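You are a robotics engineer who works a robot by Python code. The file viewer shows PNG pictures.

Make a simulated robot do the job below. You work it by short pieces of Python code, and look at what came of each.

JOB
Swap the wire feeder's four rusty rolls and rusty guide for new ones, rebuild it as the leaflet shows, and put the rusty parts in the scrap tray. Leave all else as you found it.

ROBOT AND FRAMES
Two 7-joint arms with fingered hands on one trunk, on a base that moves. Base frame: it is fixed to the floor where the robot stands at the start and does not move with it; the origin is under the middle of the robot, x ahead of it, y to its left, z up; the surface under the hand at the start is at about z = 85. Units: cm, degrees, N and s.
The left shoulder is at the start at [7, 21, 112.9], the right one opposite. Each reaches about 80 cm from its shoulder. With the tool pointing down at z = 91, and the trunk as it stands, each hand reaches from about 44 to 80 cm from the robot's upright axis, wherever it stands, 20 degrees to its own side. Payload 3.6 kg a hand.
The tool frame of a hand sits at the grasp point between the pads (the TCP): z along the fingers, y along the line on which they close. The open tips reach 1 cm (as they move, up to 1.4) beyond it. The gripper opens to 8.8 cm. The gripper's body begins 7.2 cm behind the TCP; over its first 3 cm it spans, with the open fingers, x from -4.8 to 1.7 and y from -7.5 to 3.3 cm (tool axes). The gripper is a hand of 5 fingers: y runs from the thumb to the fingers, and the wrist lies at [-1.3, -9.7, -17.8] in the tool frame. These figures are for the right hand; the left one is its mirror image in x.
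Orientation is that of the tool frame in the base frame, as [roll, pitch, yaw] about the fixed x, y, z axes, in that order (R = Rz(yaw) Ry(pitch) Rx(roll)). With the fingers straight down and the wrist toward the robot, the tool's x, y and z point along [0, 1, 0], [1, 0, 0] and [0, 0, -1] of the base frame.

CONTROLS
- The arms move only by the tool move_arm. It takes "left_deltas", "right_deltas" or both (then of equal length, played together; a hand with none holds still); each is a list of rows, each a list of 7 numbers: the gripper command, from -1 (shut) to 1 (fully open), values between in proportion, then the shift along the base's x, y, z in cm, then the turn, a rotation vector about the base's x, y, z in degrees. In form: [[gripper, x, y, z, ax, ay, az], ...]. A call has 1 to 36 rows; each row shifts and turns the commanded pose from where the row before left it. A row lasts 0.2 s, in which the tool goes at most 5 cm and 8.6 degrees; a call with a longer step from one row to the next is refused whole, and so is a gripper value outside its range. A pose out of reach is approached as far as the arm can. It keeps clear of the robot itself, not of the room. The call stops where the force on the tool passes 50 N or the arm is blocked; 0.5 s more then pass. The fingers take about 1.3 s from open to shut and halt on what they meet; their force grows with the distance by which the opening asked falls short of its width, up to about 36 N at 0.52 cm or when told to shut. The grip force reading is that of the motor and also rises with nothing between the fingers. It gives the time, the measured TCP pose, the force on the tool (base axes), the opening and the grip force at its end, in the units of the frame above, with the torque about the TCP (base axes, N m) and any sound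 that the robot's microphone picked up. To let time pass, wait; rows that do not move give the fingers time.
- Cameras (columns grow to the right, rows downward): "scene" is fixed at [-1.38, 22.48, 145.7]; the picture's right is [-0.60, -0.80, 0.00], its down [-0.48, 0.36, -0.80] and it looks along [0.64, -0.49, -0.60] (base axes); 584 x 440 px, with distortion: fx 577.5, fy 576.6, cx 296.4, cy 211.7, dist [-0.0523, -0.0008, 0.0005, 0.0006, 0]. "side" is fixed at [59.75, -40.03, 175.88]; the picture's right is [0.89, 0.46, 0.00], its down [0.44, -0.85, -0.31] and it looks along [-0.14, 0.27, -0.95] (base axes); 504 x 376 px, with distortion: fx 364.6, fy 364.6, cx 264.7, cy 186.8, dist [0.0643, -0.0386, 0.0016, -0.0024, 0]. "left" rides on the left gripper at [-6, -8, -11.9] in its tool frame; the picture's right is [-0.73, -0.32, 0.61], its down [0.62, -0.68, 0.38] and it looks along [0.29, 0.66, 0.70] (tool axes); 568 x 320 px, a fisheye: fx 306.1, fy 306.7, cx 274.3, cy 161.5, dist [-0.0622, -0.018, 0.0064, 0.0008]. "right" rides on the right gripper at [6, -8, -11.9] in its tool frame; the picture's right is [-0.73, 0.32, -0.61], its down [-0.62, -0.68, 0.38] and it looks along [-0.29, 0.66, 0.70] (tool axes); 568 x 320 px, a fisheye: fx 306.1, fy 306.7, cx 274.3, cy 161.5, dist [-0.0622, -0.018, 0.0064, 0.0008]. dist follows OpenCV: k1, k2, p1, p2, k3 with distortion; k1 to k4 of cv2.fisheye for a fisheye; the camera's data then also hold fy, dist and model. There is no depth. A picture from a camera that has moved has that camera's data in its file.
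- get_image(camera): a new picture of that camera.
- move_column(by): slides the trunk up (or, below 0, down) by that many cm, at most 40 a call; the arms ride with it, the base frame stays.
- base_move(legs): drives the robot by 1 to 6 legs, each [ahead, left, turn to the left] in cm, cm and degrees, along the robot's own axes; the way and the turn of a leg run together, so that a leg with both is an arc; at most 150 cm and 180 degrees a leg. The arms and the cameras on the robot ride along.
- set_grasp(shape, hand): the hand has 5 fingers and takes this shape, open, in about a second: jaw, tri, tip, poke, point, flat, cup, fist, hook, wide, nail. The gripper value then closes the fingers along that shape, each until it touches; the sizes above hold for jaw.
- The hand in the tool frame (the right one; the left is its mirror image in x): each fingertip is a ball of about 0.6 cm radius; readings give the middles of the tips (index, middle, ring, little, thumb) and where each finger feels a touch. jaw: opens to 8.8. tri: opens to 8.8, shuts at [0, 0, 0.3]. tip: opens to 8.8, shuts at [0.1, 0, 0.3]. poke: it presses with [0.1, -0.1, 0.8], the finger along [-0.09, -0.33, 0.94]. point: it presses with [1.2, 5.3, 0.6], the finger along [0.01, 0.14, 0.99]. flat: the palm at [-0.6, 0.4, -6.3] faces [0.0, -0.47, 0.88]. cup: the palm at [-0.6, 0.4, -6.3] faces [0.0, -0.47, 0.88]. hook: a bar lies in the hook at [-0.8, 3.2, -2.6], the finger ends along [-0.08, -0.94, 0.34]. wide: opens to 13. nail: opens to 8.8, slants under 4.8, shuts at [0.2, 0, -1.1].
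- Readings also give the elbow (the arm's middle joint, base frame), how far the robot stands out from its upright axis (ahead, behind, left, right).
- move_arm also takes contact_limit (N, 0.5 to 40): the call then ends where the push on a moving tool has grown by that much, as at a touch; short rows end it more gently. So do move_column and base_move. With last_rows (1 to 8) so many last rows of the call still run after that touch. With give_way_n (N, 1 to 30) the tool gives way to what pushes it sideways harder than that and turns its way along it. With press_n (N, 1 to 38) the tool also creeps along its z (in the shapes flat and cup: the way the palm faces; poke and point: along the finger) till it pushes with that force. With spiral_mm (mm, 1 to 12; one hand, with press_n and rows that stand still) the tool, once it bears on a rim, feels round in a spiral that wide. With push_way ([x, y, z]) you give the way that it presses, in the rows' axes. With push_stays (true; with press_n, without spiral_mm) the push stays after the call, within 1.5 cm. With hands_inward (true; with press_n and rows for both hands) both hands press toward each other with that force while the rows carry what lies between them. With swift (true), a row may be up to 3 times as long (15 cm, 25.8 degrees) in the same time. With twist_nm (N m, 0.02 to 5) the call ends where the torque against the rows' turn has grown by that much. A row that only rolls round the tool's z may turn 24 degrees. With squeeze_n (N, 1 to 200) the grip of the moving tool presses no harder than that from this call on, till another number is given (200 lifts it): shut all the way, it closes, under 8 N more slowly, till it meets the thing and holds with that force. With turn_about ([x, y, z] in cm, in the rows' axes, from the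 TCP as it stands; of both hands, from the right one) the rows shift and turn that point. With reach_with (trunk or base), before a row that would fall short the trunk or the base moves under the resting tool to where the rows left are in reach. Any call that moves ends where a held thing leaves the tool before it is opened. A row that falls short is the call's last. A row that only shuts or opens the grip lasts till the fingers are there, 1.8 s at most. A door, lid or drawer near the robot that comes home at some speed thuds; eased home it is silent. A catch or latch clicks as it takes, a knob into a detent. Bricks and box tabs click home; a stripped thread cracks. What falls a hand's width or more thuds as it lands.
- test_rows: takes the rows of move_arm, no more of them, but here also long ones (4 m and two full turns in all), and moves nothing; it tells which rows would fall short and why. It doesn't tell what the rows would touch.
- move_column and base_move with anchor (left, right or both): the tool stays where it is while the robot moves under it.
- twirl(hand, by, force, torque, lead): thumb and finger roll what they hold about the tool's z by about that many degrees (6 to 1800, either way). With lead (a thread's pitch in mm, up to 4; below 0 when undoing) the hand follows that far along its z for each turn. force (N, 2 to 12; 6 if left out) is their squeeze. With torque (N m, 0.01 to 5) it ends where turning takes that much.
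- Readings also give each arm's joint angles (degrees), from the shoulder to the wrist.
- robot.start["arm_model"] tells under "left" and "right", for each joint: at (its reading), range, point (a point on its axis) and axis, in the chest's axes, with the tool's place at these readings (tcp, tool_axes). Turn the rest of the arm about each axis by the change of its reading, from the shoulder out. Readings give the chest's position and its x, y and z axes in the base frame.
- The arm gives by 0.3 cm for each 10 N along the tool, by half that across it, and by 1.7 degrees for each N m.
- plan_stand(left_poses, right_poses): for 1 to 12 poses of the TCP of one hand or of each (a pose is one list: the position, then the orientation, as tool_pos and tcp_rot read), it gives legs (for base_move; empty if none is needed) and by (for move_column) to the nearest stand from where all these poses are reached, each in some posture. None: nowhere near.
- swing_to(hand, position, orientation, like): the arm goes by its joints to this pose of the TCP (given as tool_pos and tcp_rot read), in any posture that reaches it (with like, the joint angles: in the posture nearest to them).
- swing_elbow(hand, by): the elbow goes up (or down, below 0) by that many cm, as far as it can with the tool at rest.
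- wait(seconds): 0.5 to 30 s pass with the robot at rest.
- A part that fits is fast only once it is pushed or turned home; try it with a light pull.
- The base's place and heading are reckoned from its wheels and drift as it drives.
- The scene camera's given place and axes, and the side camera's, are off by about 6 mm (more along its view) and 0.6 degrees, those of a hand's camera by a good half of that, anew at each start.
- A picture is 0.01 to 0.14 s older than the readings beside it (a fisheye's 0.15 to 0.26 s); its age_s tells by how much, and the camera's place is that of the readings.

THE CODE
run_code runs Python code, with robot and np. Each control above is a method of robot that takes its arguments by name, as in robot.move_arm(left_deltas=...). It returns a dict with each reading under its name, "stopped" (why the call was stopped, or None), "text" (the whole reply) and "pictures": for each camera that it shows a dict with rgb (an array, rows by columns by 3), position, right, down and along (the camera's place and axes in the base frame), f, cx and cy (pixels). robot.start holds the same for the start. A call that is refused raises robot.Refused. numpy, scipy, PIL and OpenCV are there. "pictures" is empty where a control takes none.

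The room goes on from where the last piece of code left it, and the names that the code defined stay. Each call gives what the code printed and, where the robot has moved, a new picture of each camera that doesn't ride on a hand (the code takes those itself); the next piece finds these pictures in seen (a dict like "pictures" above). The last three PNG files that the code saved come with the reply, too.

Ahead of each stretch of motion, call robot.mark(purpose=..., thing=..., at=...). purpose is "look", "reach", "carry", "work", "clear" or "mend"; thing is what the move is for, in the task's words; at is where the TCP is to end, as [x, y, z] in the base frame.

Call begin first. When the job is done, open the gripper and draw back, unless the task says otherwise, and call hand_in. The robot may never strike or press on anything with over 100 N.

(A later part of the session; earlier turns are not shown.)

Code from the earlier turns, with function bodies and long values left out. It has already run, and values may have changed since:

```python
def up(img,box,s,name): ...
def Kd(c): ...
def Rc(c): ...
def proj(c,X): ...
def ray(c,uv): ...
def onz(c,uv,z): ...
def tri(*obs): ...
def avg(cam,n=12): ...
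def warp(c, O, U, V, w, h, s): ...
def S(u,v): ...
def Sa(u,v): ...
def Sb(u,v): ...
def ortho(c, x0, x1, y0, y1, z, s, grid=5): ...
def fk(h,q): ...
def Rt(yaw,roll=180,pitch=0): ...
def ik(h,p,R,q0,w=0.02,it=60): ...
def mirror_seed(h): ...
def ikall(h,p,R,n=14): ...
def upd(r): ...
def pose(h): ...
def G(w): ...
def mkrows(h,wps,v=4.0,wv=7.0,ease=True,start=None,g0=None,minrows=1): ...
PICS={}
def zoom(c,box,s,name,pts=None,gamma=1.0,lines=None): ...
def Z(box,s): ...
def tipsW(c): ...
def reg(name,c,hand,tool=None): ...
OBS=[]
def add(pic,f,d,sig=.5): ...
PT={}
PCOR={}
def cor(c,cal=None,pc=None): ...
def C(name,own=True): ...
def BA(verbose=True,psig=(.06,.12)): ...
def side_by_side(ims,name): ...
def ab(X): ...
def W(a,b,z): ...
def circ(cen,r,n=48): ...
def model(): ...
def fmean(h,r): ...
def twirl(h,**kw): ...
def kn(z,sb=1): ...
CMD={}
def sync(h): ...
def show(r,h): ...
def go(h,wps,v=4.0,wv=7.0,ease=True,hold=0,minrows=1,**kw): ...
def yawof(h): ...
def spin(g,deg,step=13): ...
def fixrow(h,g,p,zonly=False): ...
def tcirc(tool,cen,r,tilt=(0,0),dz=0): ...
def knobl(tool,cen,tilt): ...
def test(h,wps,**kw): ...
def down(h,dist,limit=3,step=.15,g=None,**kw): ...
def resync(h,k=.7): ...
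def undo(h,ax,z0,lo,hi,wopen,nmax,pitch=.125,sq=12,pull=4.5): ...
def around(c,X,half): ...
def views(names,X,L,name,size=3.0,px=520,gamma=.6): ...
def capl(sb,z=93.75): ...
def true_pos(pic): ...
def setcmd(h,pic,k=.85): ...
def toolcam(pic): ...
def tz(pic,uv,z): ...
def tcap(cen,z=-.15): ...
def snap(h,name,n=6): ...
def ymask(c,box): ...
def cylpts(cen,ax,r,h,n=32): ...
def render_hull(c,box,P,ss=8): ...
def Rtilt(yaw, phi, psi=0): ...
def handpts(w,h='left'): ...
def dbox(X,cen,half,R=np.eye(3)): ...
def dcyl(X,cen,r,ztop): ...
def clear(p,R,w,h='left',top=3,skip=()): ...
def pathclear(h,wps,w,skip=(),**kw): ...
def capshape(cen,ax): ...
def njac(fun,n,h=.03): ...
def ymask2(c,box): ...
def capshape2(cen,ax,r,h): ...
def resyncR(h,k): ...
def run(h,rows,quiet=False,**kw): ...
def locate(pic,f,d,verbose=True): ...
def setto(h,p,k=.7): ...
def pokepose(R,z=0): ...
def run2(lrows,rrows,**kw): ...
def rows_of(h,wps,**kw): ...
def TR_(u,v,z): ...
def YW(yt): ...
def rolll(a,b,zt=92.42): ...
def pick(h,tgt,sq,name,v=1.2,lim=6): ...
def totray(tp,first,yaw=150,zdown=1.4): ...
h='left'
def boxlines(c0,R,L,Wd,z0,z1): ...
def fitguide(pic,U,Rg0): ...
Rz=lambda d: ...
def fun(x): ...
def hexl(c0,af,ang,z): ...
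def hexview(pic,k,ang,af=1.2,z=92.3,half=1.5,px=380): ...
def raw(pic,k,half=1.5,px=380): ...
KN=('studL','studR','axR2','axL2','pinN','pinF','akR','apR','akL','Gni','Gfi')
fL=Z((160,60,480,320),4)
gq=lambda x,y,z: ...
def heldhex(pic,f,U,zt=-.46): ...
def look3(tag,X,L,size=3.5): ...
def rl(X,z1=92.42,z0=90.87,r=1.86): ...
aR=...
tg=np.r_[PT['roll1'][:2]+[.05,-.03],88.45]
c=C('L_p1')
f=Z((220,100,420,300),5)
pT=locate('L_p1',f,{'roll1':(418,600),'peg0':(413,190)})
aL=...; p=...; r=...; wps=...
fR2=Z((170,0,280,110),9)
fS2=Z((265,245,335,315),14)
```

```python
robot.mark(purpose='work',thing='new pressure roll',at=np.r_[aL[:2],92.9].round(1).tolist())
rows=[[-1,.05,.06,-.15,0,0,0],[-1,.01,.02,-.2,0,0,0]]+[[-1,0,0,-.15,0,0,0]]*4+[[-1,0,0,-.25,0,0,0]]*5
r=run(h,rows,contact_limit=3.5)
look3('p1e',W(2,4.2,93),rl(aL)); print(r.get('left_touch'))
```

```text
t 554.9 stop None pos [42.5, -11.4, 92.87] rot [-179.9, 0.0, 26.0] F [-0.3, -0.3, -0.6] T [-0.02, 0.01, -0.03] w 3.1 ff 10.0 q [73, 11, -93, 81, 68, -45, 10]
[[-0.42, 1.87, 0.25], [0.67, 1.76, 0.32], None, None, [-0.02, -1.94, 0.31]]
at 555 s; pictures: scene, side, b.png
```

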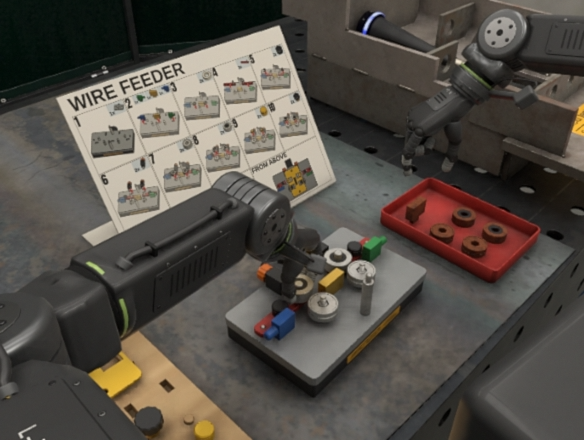

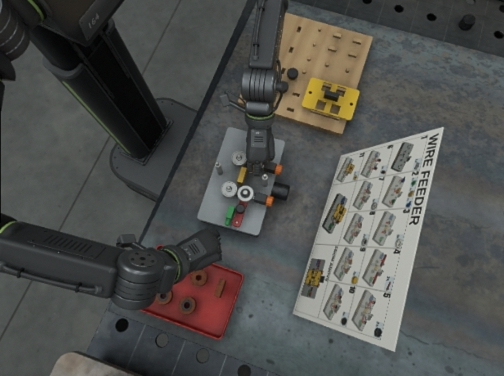

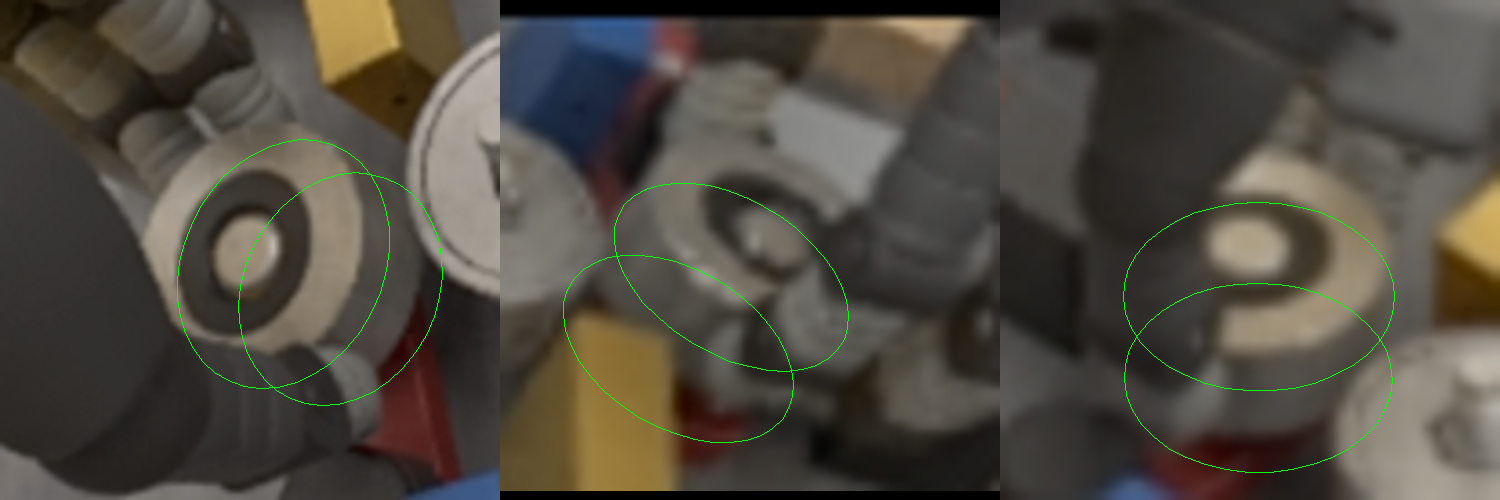

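```python
robot.mark(purpose='clear',thing='new pressure roll',at=[41,-9,97])
r=run(h,[[G(4.0),0,0,0,0,0,0]]); print(r.get('left_touch'))
p=CMD[h][0]
tg=np.r_[PT['cCp'][:2]+[-.08,.07],88.22]; robot.mark(purpose='reach',thing='yellow cap',at=tg.round(1).tolist())
wps=[((p[0],p[1],94.8),None,G(4.0),1.8),((41.3,-8.5,96.6),Rt(23),None,3),((36.5,3,95),Rt(14),G(3.2)),((*tg[:2],90.6),Rt(11.6),None,2)]
test(h,wps)
r=go(h,wps)
snap(h,'L_c1'); snap('right','R_c1'); snap('scene','sc_c1'); snap('side','sd_c1')
views(['R_c1','sc_c1','sc_404'],W(2,4.2,92),rl(aL),'b.png',size=3.5,px=520,gamma=.8)
c=C('L_c1'); zoom(c,(220,100,420,300),5,'a.png',gamma=.9,lines=rl(tg,88.47,87.15,1.07),pts=[PT['peg1'],PT['cDp'],PT['peg0']])
```

```text
t 556.6 stop None pos [42.49, -11.54, 93.03] rot [180.0, 0.0, 26.0] F [0.23, -1.31, -0.07] T [0.02, 0.0, 0.0] w 3.92 ff 0.1 q [73, 11, -93, 81, 69, -45, 10]
[None, None, None, None, [0.5, -2.89, 0.96]]
every row is in reach
t 559.4 stop None pos [34.0, 8.09, 90.61] rot [180.0, 0.2, 11.8] F [0.5, -0.5, -0.6] T [-0.01, -0.02, 0.02] w 3.19 ff 0.1 q [70, 48, -96, 110, 82, -40, -20]
at 559 s; pictures: scene, side, b.png, a.png
```

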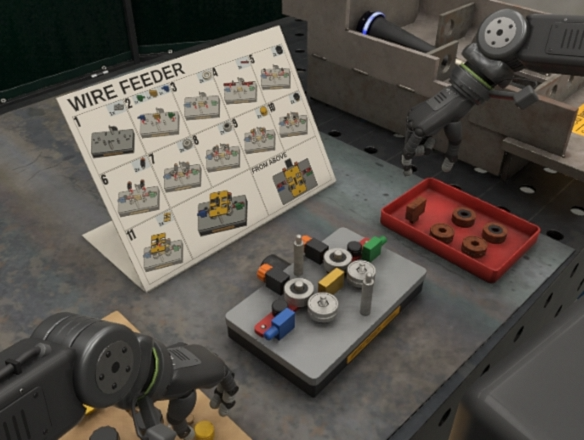

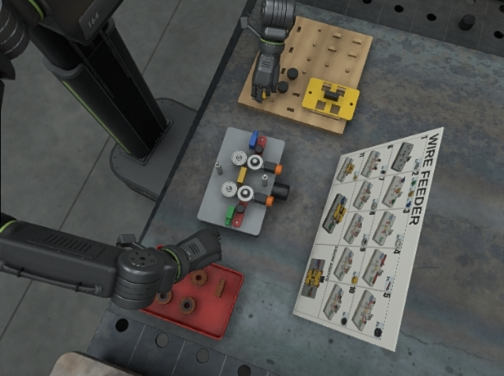

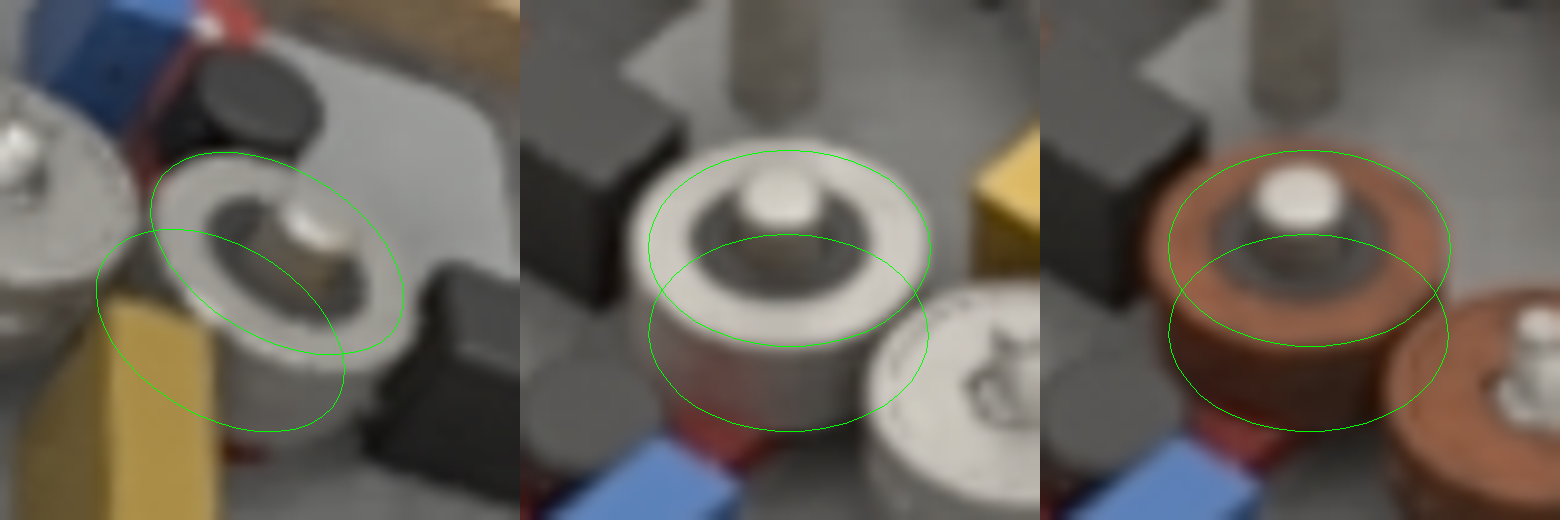

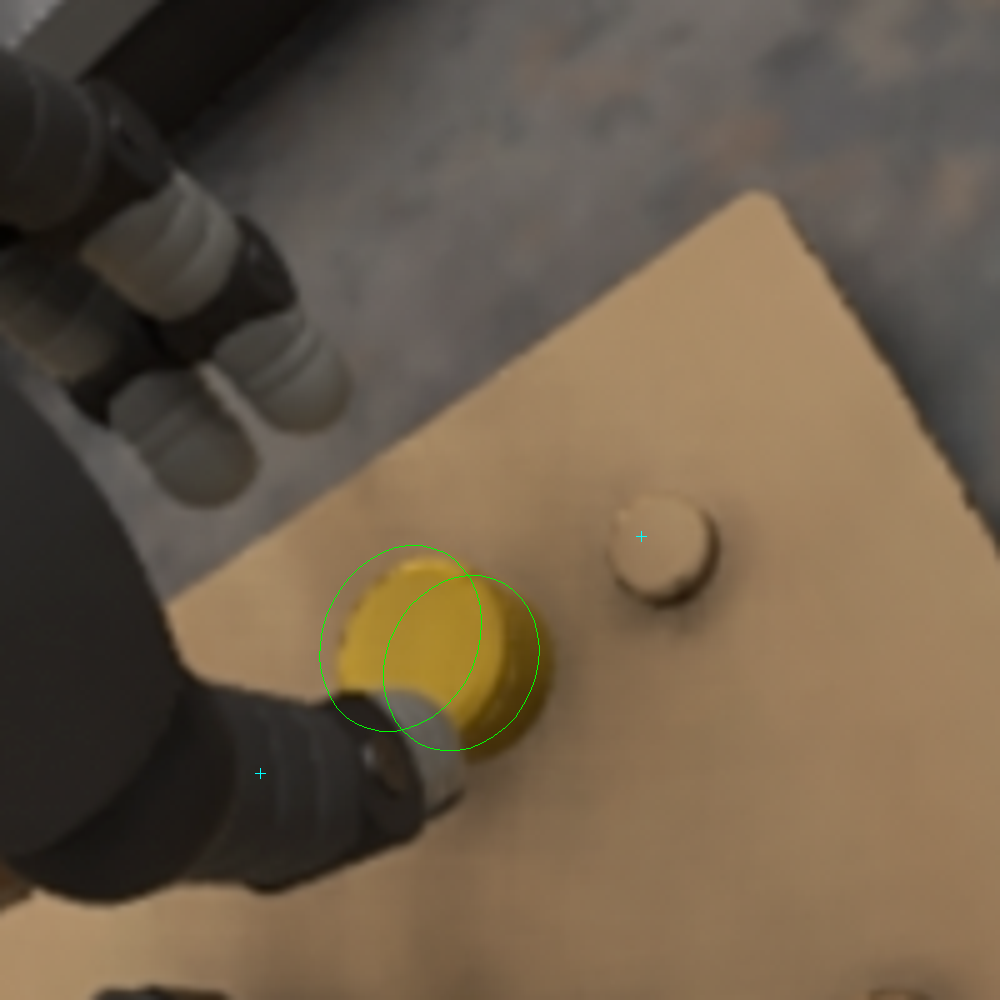

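```python
pT=locate('L_c1',f,{'peg0':(660,545)})
c=dict(toolcam('L_c1')); pt_,Rt_=PICS['L_c1']['true']; capC=pt_+Rt_@onz(c,f(423,650),pt_[2]-88.3); print('cap',capC.round(2))
setto(h,pT,.5)
r=pick(h,np.r_[capC[:2],88.2],10,'L_c1b',lim=4)
if not r['stopped']:
    aR=PT['axR3']; robot.mark(purpose='carry',thing='yellow cap',at=np.r_[aR[:2],93.5].round(1).tolist())
    p=CMD[h][0]
    wps=[((p[0],p[1],90.2),None,None,1.5),((36,4,95),None),(W(.3,6,97.0),None),(np.r_[aR[:2]+[-.5,1.2],96.4],None,None,2.5),(np.r_[aR[:2]+[.05,0],95.1],None,None,1.0)]
    test(h,wps)
    r=go(h,wps)
    snap(h,'L_c1d'); snap('right','R_c1d'); snap('scene','sc_c1d')
    zoom(C('L_c1d'),(160,60,480,320),4,'a.png',gamma=.8,pts=[PT[k] for k in KN])
    zoom(C('sc_c1d'),(305,215,375,285),14,'c.png',gamma=.8,pts=[PT[k] for k in KN])
    zoom(C('R_c1d'),(170,20,280,130),9,'b.png',gamma=.8,pts=[PT[k] for k in KN])
```

```text
located [34.19  7.82 90.64] off [ 0.19 -0.27  0.03 -0.01 -0.    0.01] res 0.14 cmd [34.15  8.13 90.6 ]
cap [34.24  8.15 88.3 ]
t 561.1 stop None pos [34.05, 8.38, 88.29] rot [180.0, 0.2, 11.8] F [0.2, -0.2, 0.0] T [0.01, 0.03, 0.02] w 3.19 ff 0.0 q [67, 48, -96, 107, 82, -38, -23]
t 562.2 stop None pos [34.2, 8.36, 88.27] rot [180.0, 0.2, 11.8] F [-0.06, -0.05, 0.57] T [-0.01, 0.02, 0.02] w 1.68 ff 9.8 q [67, 48, -96, 107, 82, -38, -23]
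[[-0.81, 1.18, 0.25], [0.65, 1.27, 0.27], [2.13, -0.62, -4.6], [3.0, -0.69, -5.14], [0.03, -1.68, 0.21]] [[-0.52, 0.76, 0.27], [0.48, 0.84, 0.32], None, None, [0.04, -1.19, 0.25]]
every row is in reach
t 565.5 stop None pos [44.21, -19.62, 95.05] rot [-179.9, 0.3, 11.8] F [-0.3, -0.2, -0.2] T [0.0, 0.0, 0.0] w 1.66 ff 10.2 q [74, -7, -88, 54, 89, -49, -23]
at 565 s; pictures: scene, side, a.png, c.png, b.png
```

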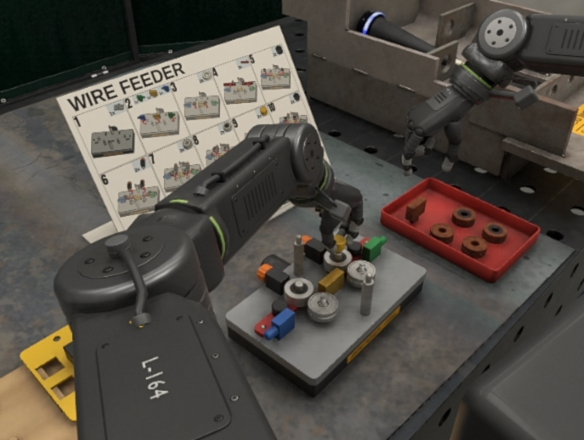

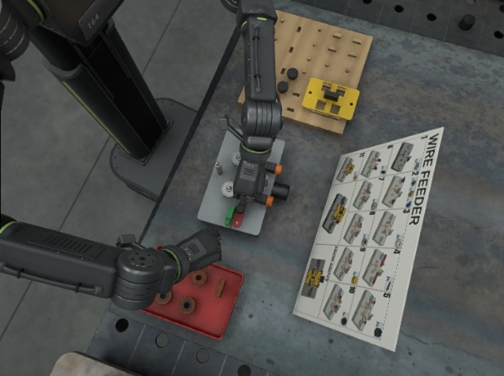

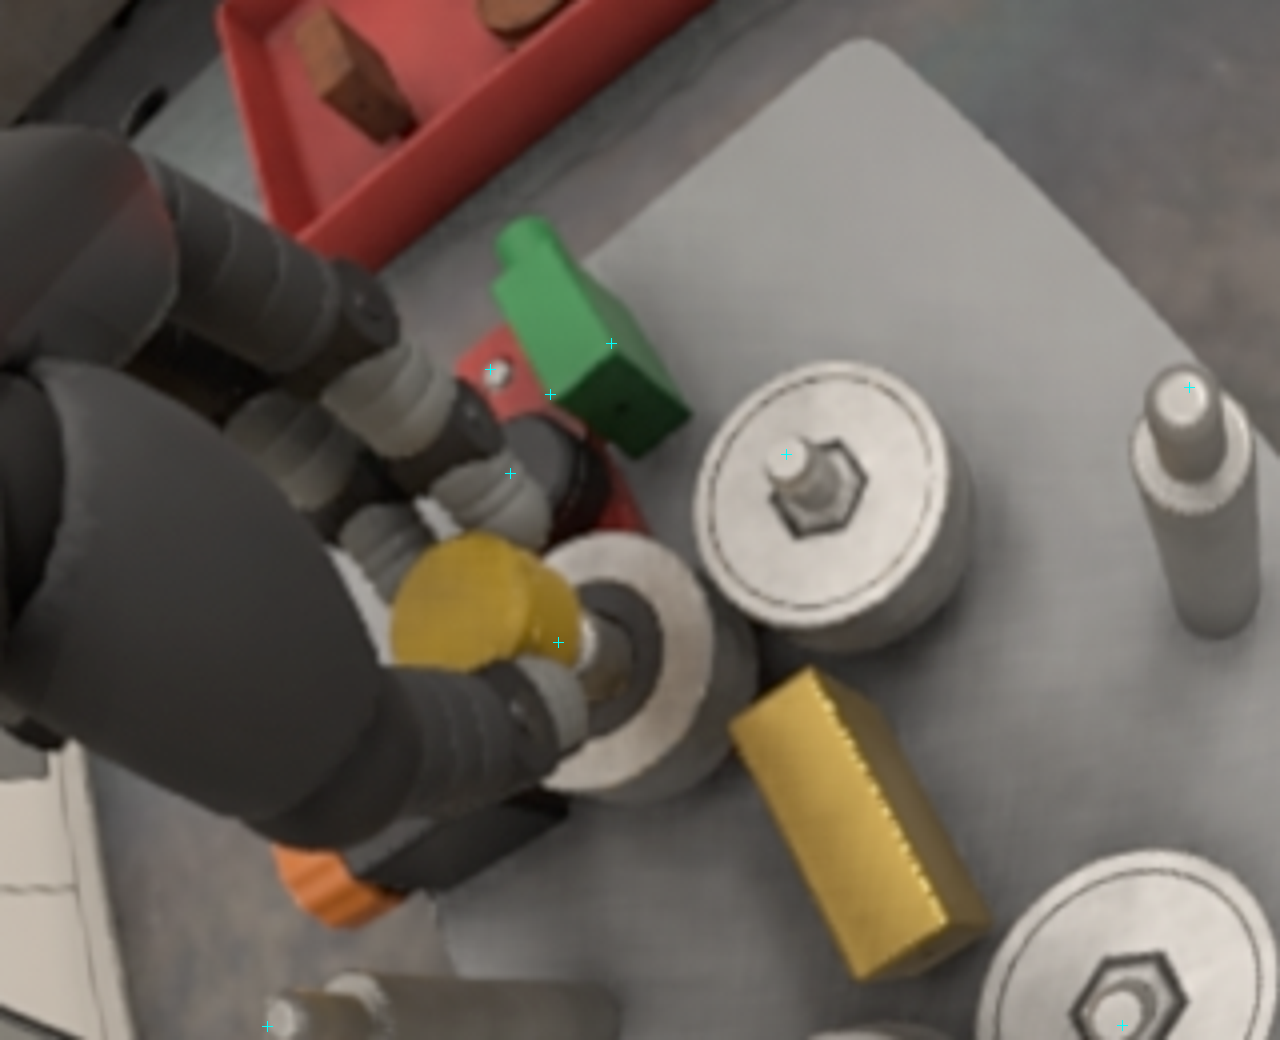

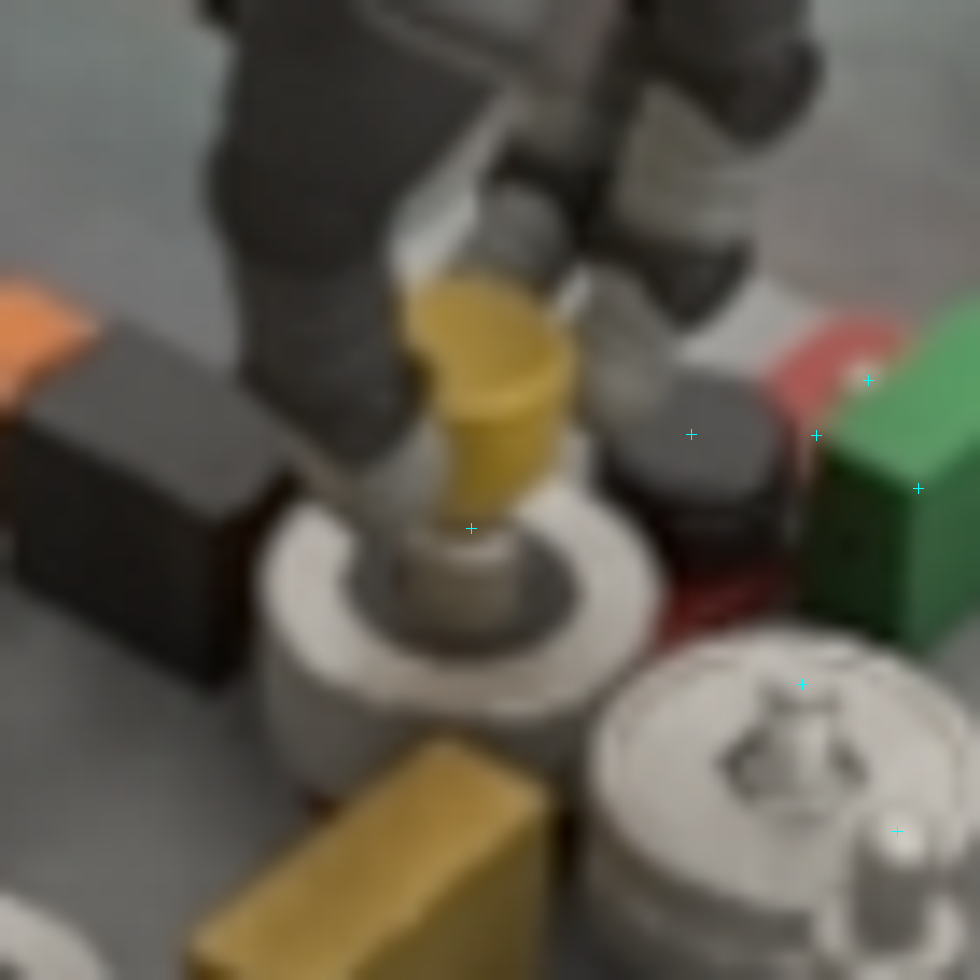

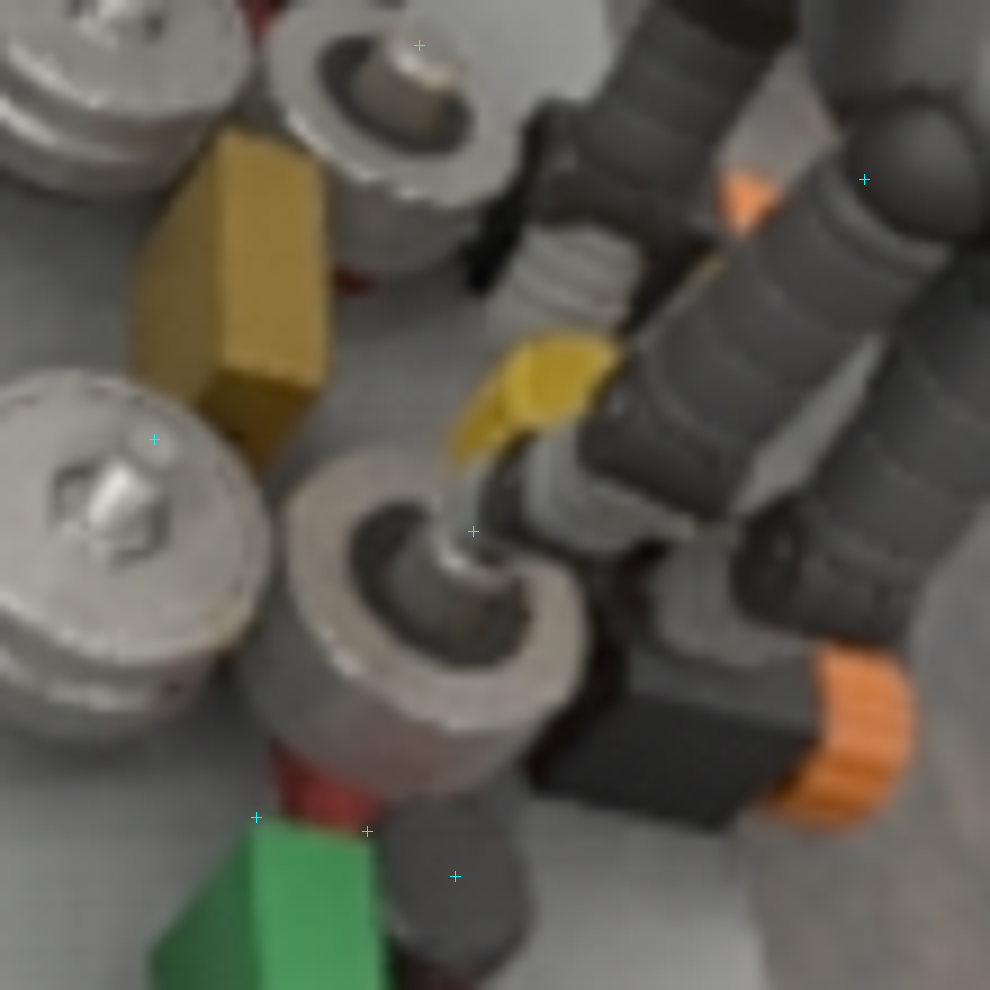

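```python
fR2=Z((170,20,280,130),9); fS2=Z((305,215,375,285),14)
add('L_c1d',fL,{'studR':(789,459),'pinN':(1183,398),'apR':(497,372),'Gni':(613,351),'Gfi':(557,402),'pinF':(284,1018),'studL':(1115,1016),'hc1':(461,606)})
add('R_c1d',fR2,{'studR':(152,440),'Gni':(251,818),'Gfi':(368,834),'akR':(450,878)})
add('R_c1d',fR2,{'hc1':(572,395)},sig=1.5)
add('sc_c1d',fS2,{'hc1':(490,346)})
BA(verbose=False,psig=(.1,.2)); print(PT['hc1'].round(2),PT['axR3'].round(2),PCOR['L_c1d'].round(2),PCOR['R_c1d'].round(2),CMD[h][0])
X=PT['hc1']; views(['L_c1d','R_c1d','sc_c1d'],X-[0,0,1.2],rl(X,X[2],X[2]-1.2,1.05)+rl(aR,93.28,92.42,.6)+rl(aR,92.42,92.42,1.15),'b.png',size=2.6,px=520,gamma=.8)
```

```text
[ 44.09 -19.46  95.7 ] [ 44.19 -19.62  93.26] [-0.07  0.1   0.31  0.06  0.06  0.  ] [ 0.02  0.01  0.01  0.02 -0.01 -0.02] [ 44.23349876 -19.61385153  95.085     ]
at 565 s; pictures: b.png
```

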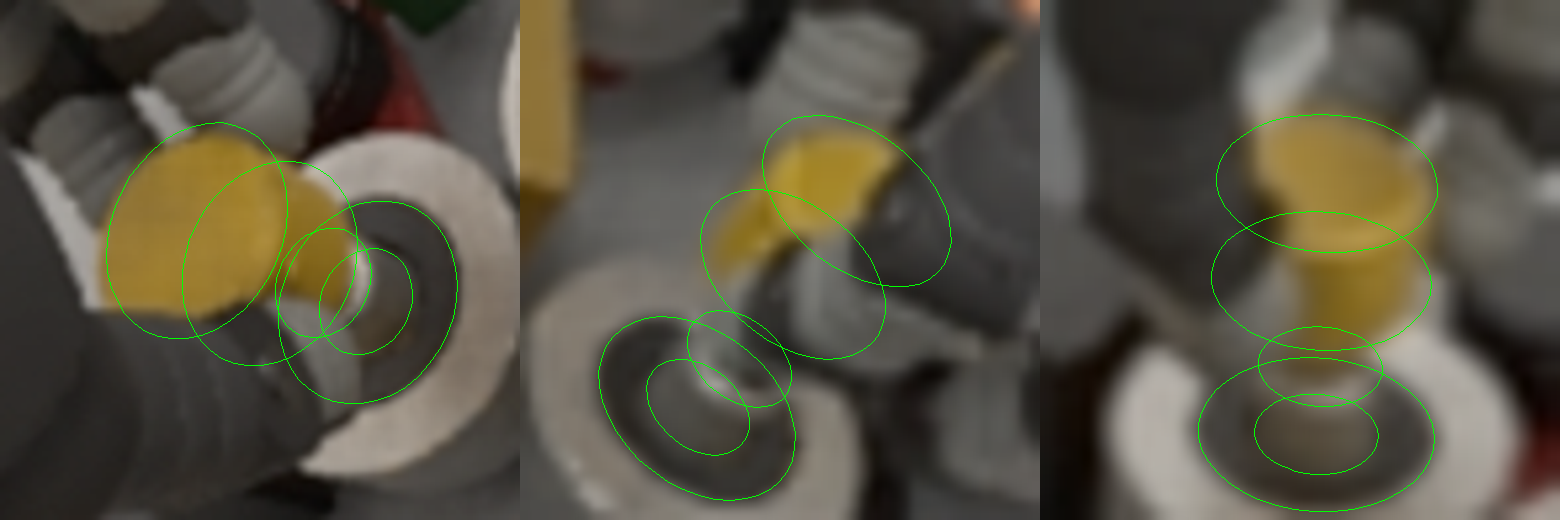

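```python
robot.mark(purpose='work',thing='yellow cap',at=np.r_[aR[:2],93.3].round(1).tolist())
rows=[[-1,.04,-.08,-.25,0,0,0],[-1,.01,-.03,-.3,0,0,0],[-1,0,0,-.25,0,0,0]]+[[-1,0,0,-.15,0,0,0]]*8
r=run(h,rows,contact_limit=4)
look3('c1e',np.r_[aR[:2],93.3],rl(aR,93.7,92.45,1.05),size=2.6); print(r.get('left_touch'))
```

```text
t 567.4 stop stopped in row 7 (left hand): the force on the tool changed by as much pos [44.31, -19.67, 94.17] rot [180.0, 0.2, 11.8] F [0.1, 0.2, 2.1] T [0.01, 0.01, 0.0] w 1.69 ff 10.0 q [73, -8, -88, 52, 88, -48, -24]
[[-0.55, 0.78, 0.29], [0.59, 1.0, 0.32], None, None, [0.02, -1.04, 0.19]]
at 567 s; pictures: scene, side, b.png
```

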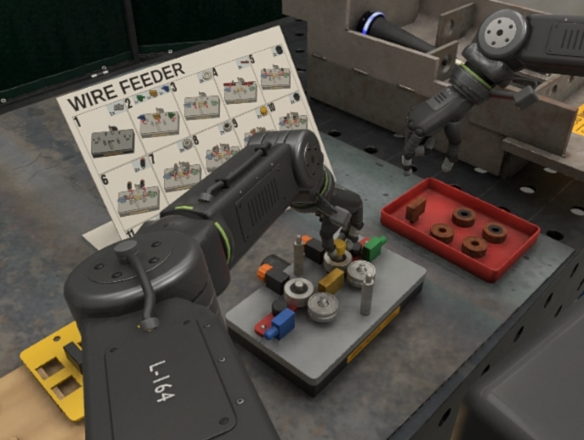

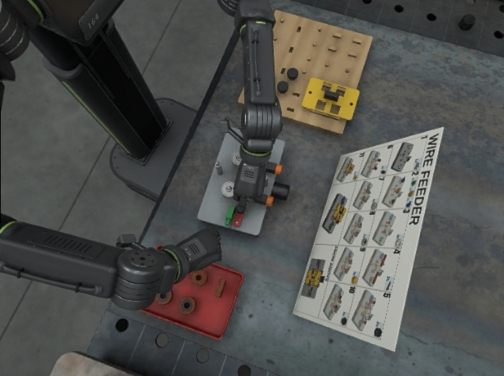

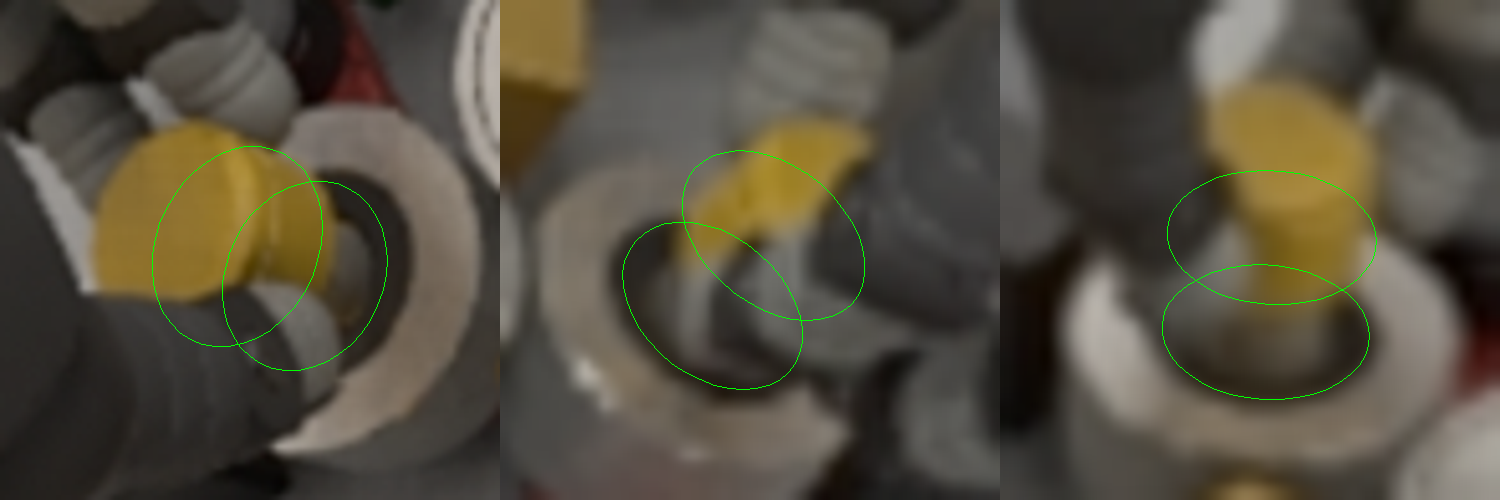

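```python
zoom(C('L_c1e'),(160,60,480,320),4,'a.png',gamma=.8,pts=[PT[k] for k in KN])
PCOR['R_c1e']=PCOR['R_c1d'].copy()
views(['L_c1e','R_c1e','sc_c1e'],np.r_[aR[:2],93.5],rl(aR,94.5,93.28,1.03)+rl(aR,92.42,92.42,1.15),'b.png',size=2.2,px=520,gamma=.8)
print([k for k in PICS])
```

```text
['L_cov105', 'scene', 'side', 'L1', 'R1', 'L_cov98', 'L_covgrip', 'L_covup', 'tmp', 'side2', 'L_rail', 'scene2', 'side3', 'R2', 'L_k100', 'L_k94', 'L_kgrip', 'L_kpull', 'L_kpull2', 'L_kturn', 'L_ktw1', 's3', 'L_k_m45', 'L_ks', 'L_koff', 'R3', 's3a', 'L_parkB', 'L_parkB2', 'L_kR99', 'L_kR94', 'L_kR94b', 'L_koffR', 's4', 'R4', 'L_parkA', 'L_parkA1', 'L_parkA2', 'L_yL97', 's5', 'L_yLg', 'L_yLp', 'L_parkD', 's6', 's7', 'd7', 'R7', 'L7', 'L_d1', 's8', 'L_d2', 'L_d3', 'L_d4', 'R8', 's9', 'd9', 'L_d5', 'L_d6', 'L_d7', 'L_d8', 'L_d9', 'L_d10', 'L_d11', 'L_d12', 'L_yR98', 'L_yRg', 'L_yRp', 's10', 'R10', 'd10', 's11', 'R11', 'L_yRd', 'R12', 'R13', 's13', 'd13', 'L13', 'R14', 's14', 'L14', 'R15', 's15', 'L15', 'L_parkD1', 'd16', 'L_parkD2', 'L_g94', 'R16', 'R17', 'R18', 's18', 'R19', 's19', 'R20', 'R21', 'R22', 's22', 'sc_404', 'sd_404', 'R_404', 'R_t1', 'R_dl', 'R_dl2', 'R_dl3', 'R_t2', 'R_pr', 'sc_427', 'sd_427', 'R_pr1', 'R_pr2', 'R_pr3', 'R_t3', 'R_pl', 'R_pl2', 'R_pl3', 'R_t4', 'R_park', 'sc_bare', 'sd_bare', 'L_g94b', 'L_ng1', 'L_ng2', 'L_ng3', 'R_ng3', 'sc_ng3', 'L_ng4', 'R_ng4', 'sc_ng4', 'L_ng5', 'R_ng5', 'sc_ng5', 'L_ng6', 'R_ng6', 'sc_ng6', 'sd_g', 'sc_g', 'R_g', 'L_d3b', 'L_d3c', 'L_d3d', 'R_d3d', 'sc_d3d', 'L_d3e', 'R_d3e', 'sc_d3e', 'L_d3f', 'R_d3f', 'sc_d3f', 'L_d3g', 'R_d3g', 'sc_d3g', 'R_d4', 'sc_d4', 'L_d4b', 'L_d4d', 'R_d4d', 'sc_d4d', 'L_d4e', 'R_d4e', 'sc_d4e', 'L_p2', 'R_p2', 'sc_p2', 'L_p2b', 'L_p2d', 'R_p2d', 'sc_p2d', 'sd_p2d', 'L_p2e', 'R_p2e', 'sc_p2e', 'L_p2f', 'R_p2f',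 'sc_p2f', 'L_p1', 'R_p1', 'sc_p1', 'sd_p1', 'L_p1b', 'L_p1d', 'R_p1d', 'sc_p1d', 'sd_p1d', 'L_p1e', 'R_p1e', 'sc_p1e', 'L_c1', 'R_c1', 'sc_c1', 'sd_c1', 'L_c1b', 'L_c1d', 'R_c1d', 'sc_c1d', 'L_c1e', 'R_c1e', 'sc_c1e']
at 567 s; pictures: a.png, b.png
```

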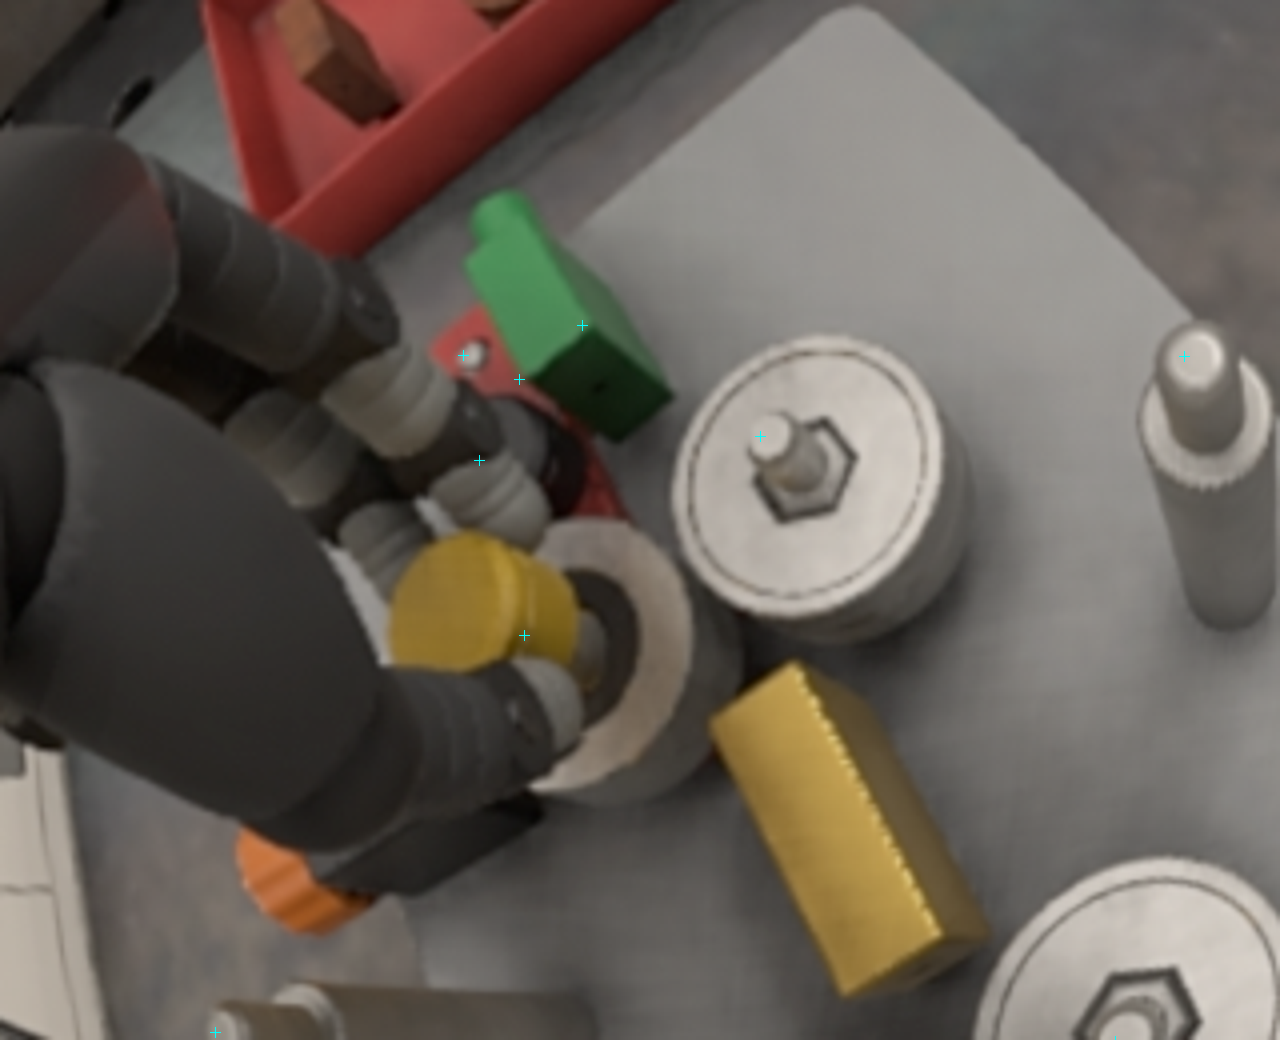

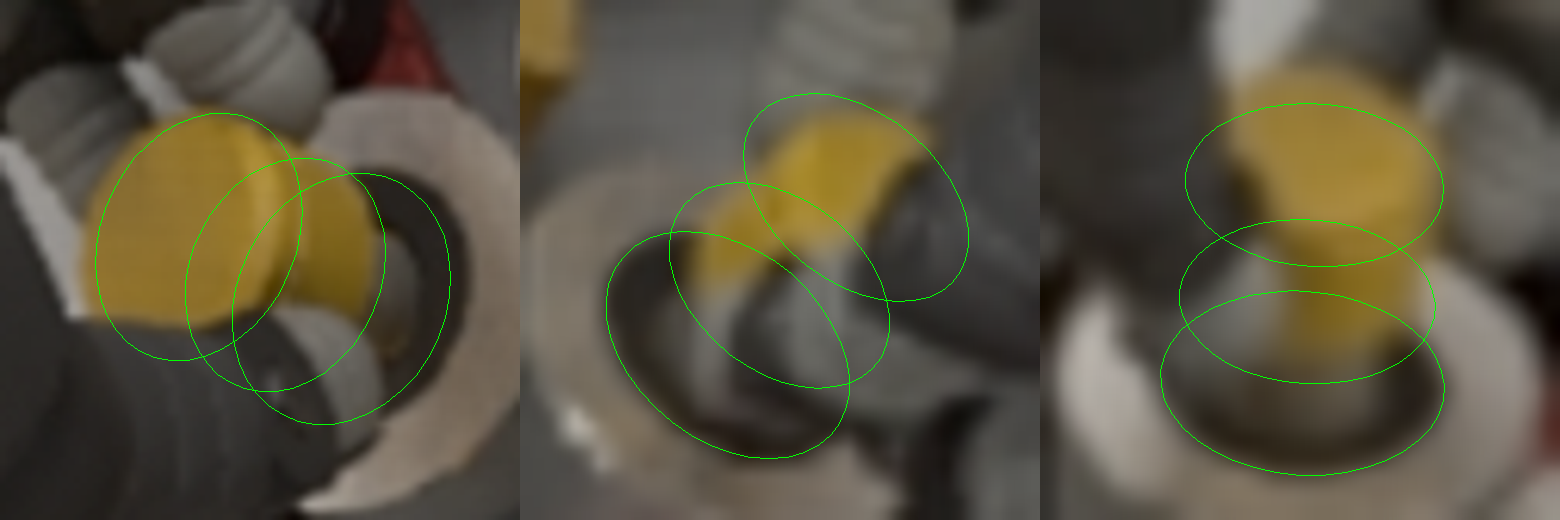

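```python
rows=[[-1,-.06,.07,.15,0,0,0],[-1,-.13,.15,0,0,0,0]]+[[-1,0,0,-.12,0,0,0]]*2+[[-1,0,0,-.15,0,0,0]]*6
r=run(h,rows,contact_limit=5)
look3('c1f',np.r_[aR[:2],93.3],rl(aR,93.7,92.45,1.05),size=2.4); print(r.get('left_touch'))
```

```text
t 569.4 stop stopped in row 8 (left hand): the force on the tool changed by as much pos [44.07, -19.46, 94.22] rot [180.0, 0.2, 11.8] F [-0.7, -0.7, 2.4] T [0.03, 0.03, 0.0] w 1.74 ff 9.9 q [73, -7, -88, 53, 88, -48, -24]
[[-0.54, 0.85, 0.32], [0.54, 0.84, 0.35], None, None, [0.1, -1.04, 0.19]]
at 569 s; pictures: scene, side, b.png
```

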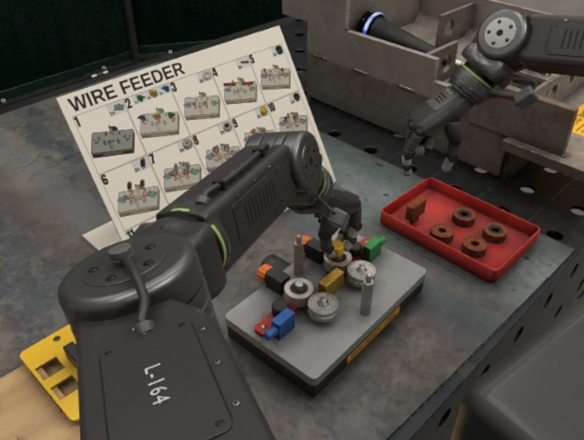

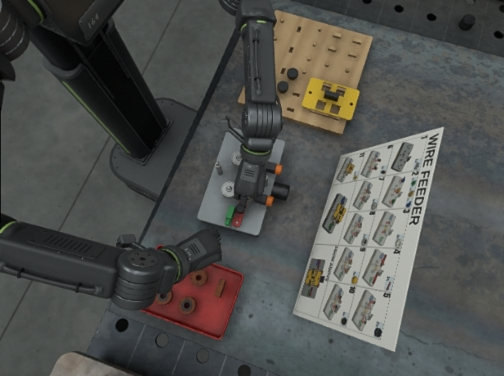

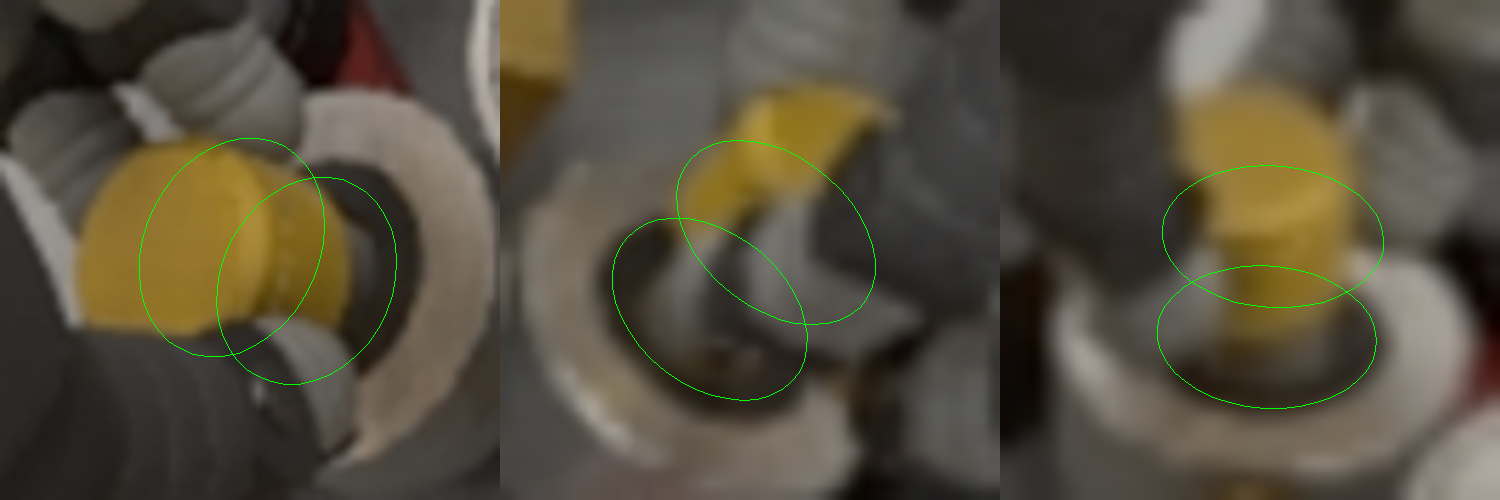

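```python
bx=(245,170,355,270)
side_by_side([zoom(C('L_c1f'),bx,7,None,gamma=.8),zoom(C('L_yRg'),bx,7,None,gamma=.8)],'a.png')
print(PICS['L_yRg']['tool'][0],PICS['L_c1f']['tool'][0])
bs=(318,228,360,276)
side_by_side([zoom(C(n),bs,12,None,gamma=.8) for n in ('sc_c1e','sc_c1f','s7')],'b.png')
br=(195,45,255,105)
side_by_side([zoom(C(n),br,12,None,gamma=.8) for n in ('R_c1e','R_c1f')],'c.png')
```

```text
[ 44.28 -19.68  93.52] [ 44.07 -19.46  94.22]
at 569 s; pictures: a.png, b.png, c.png
```

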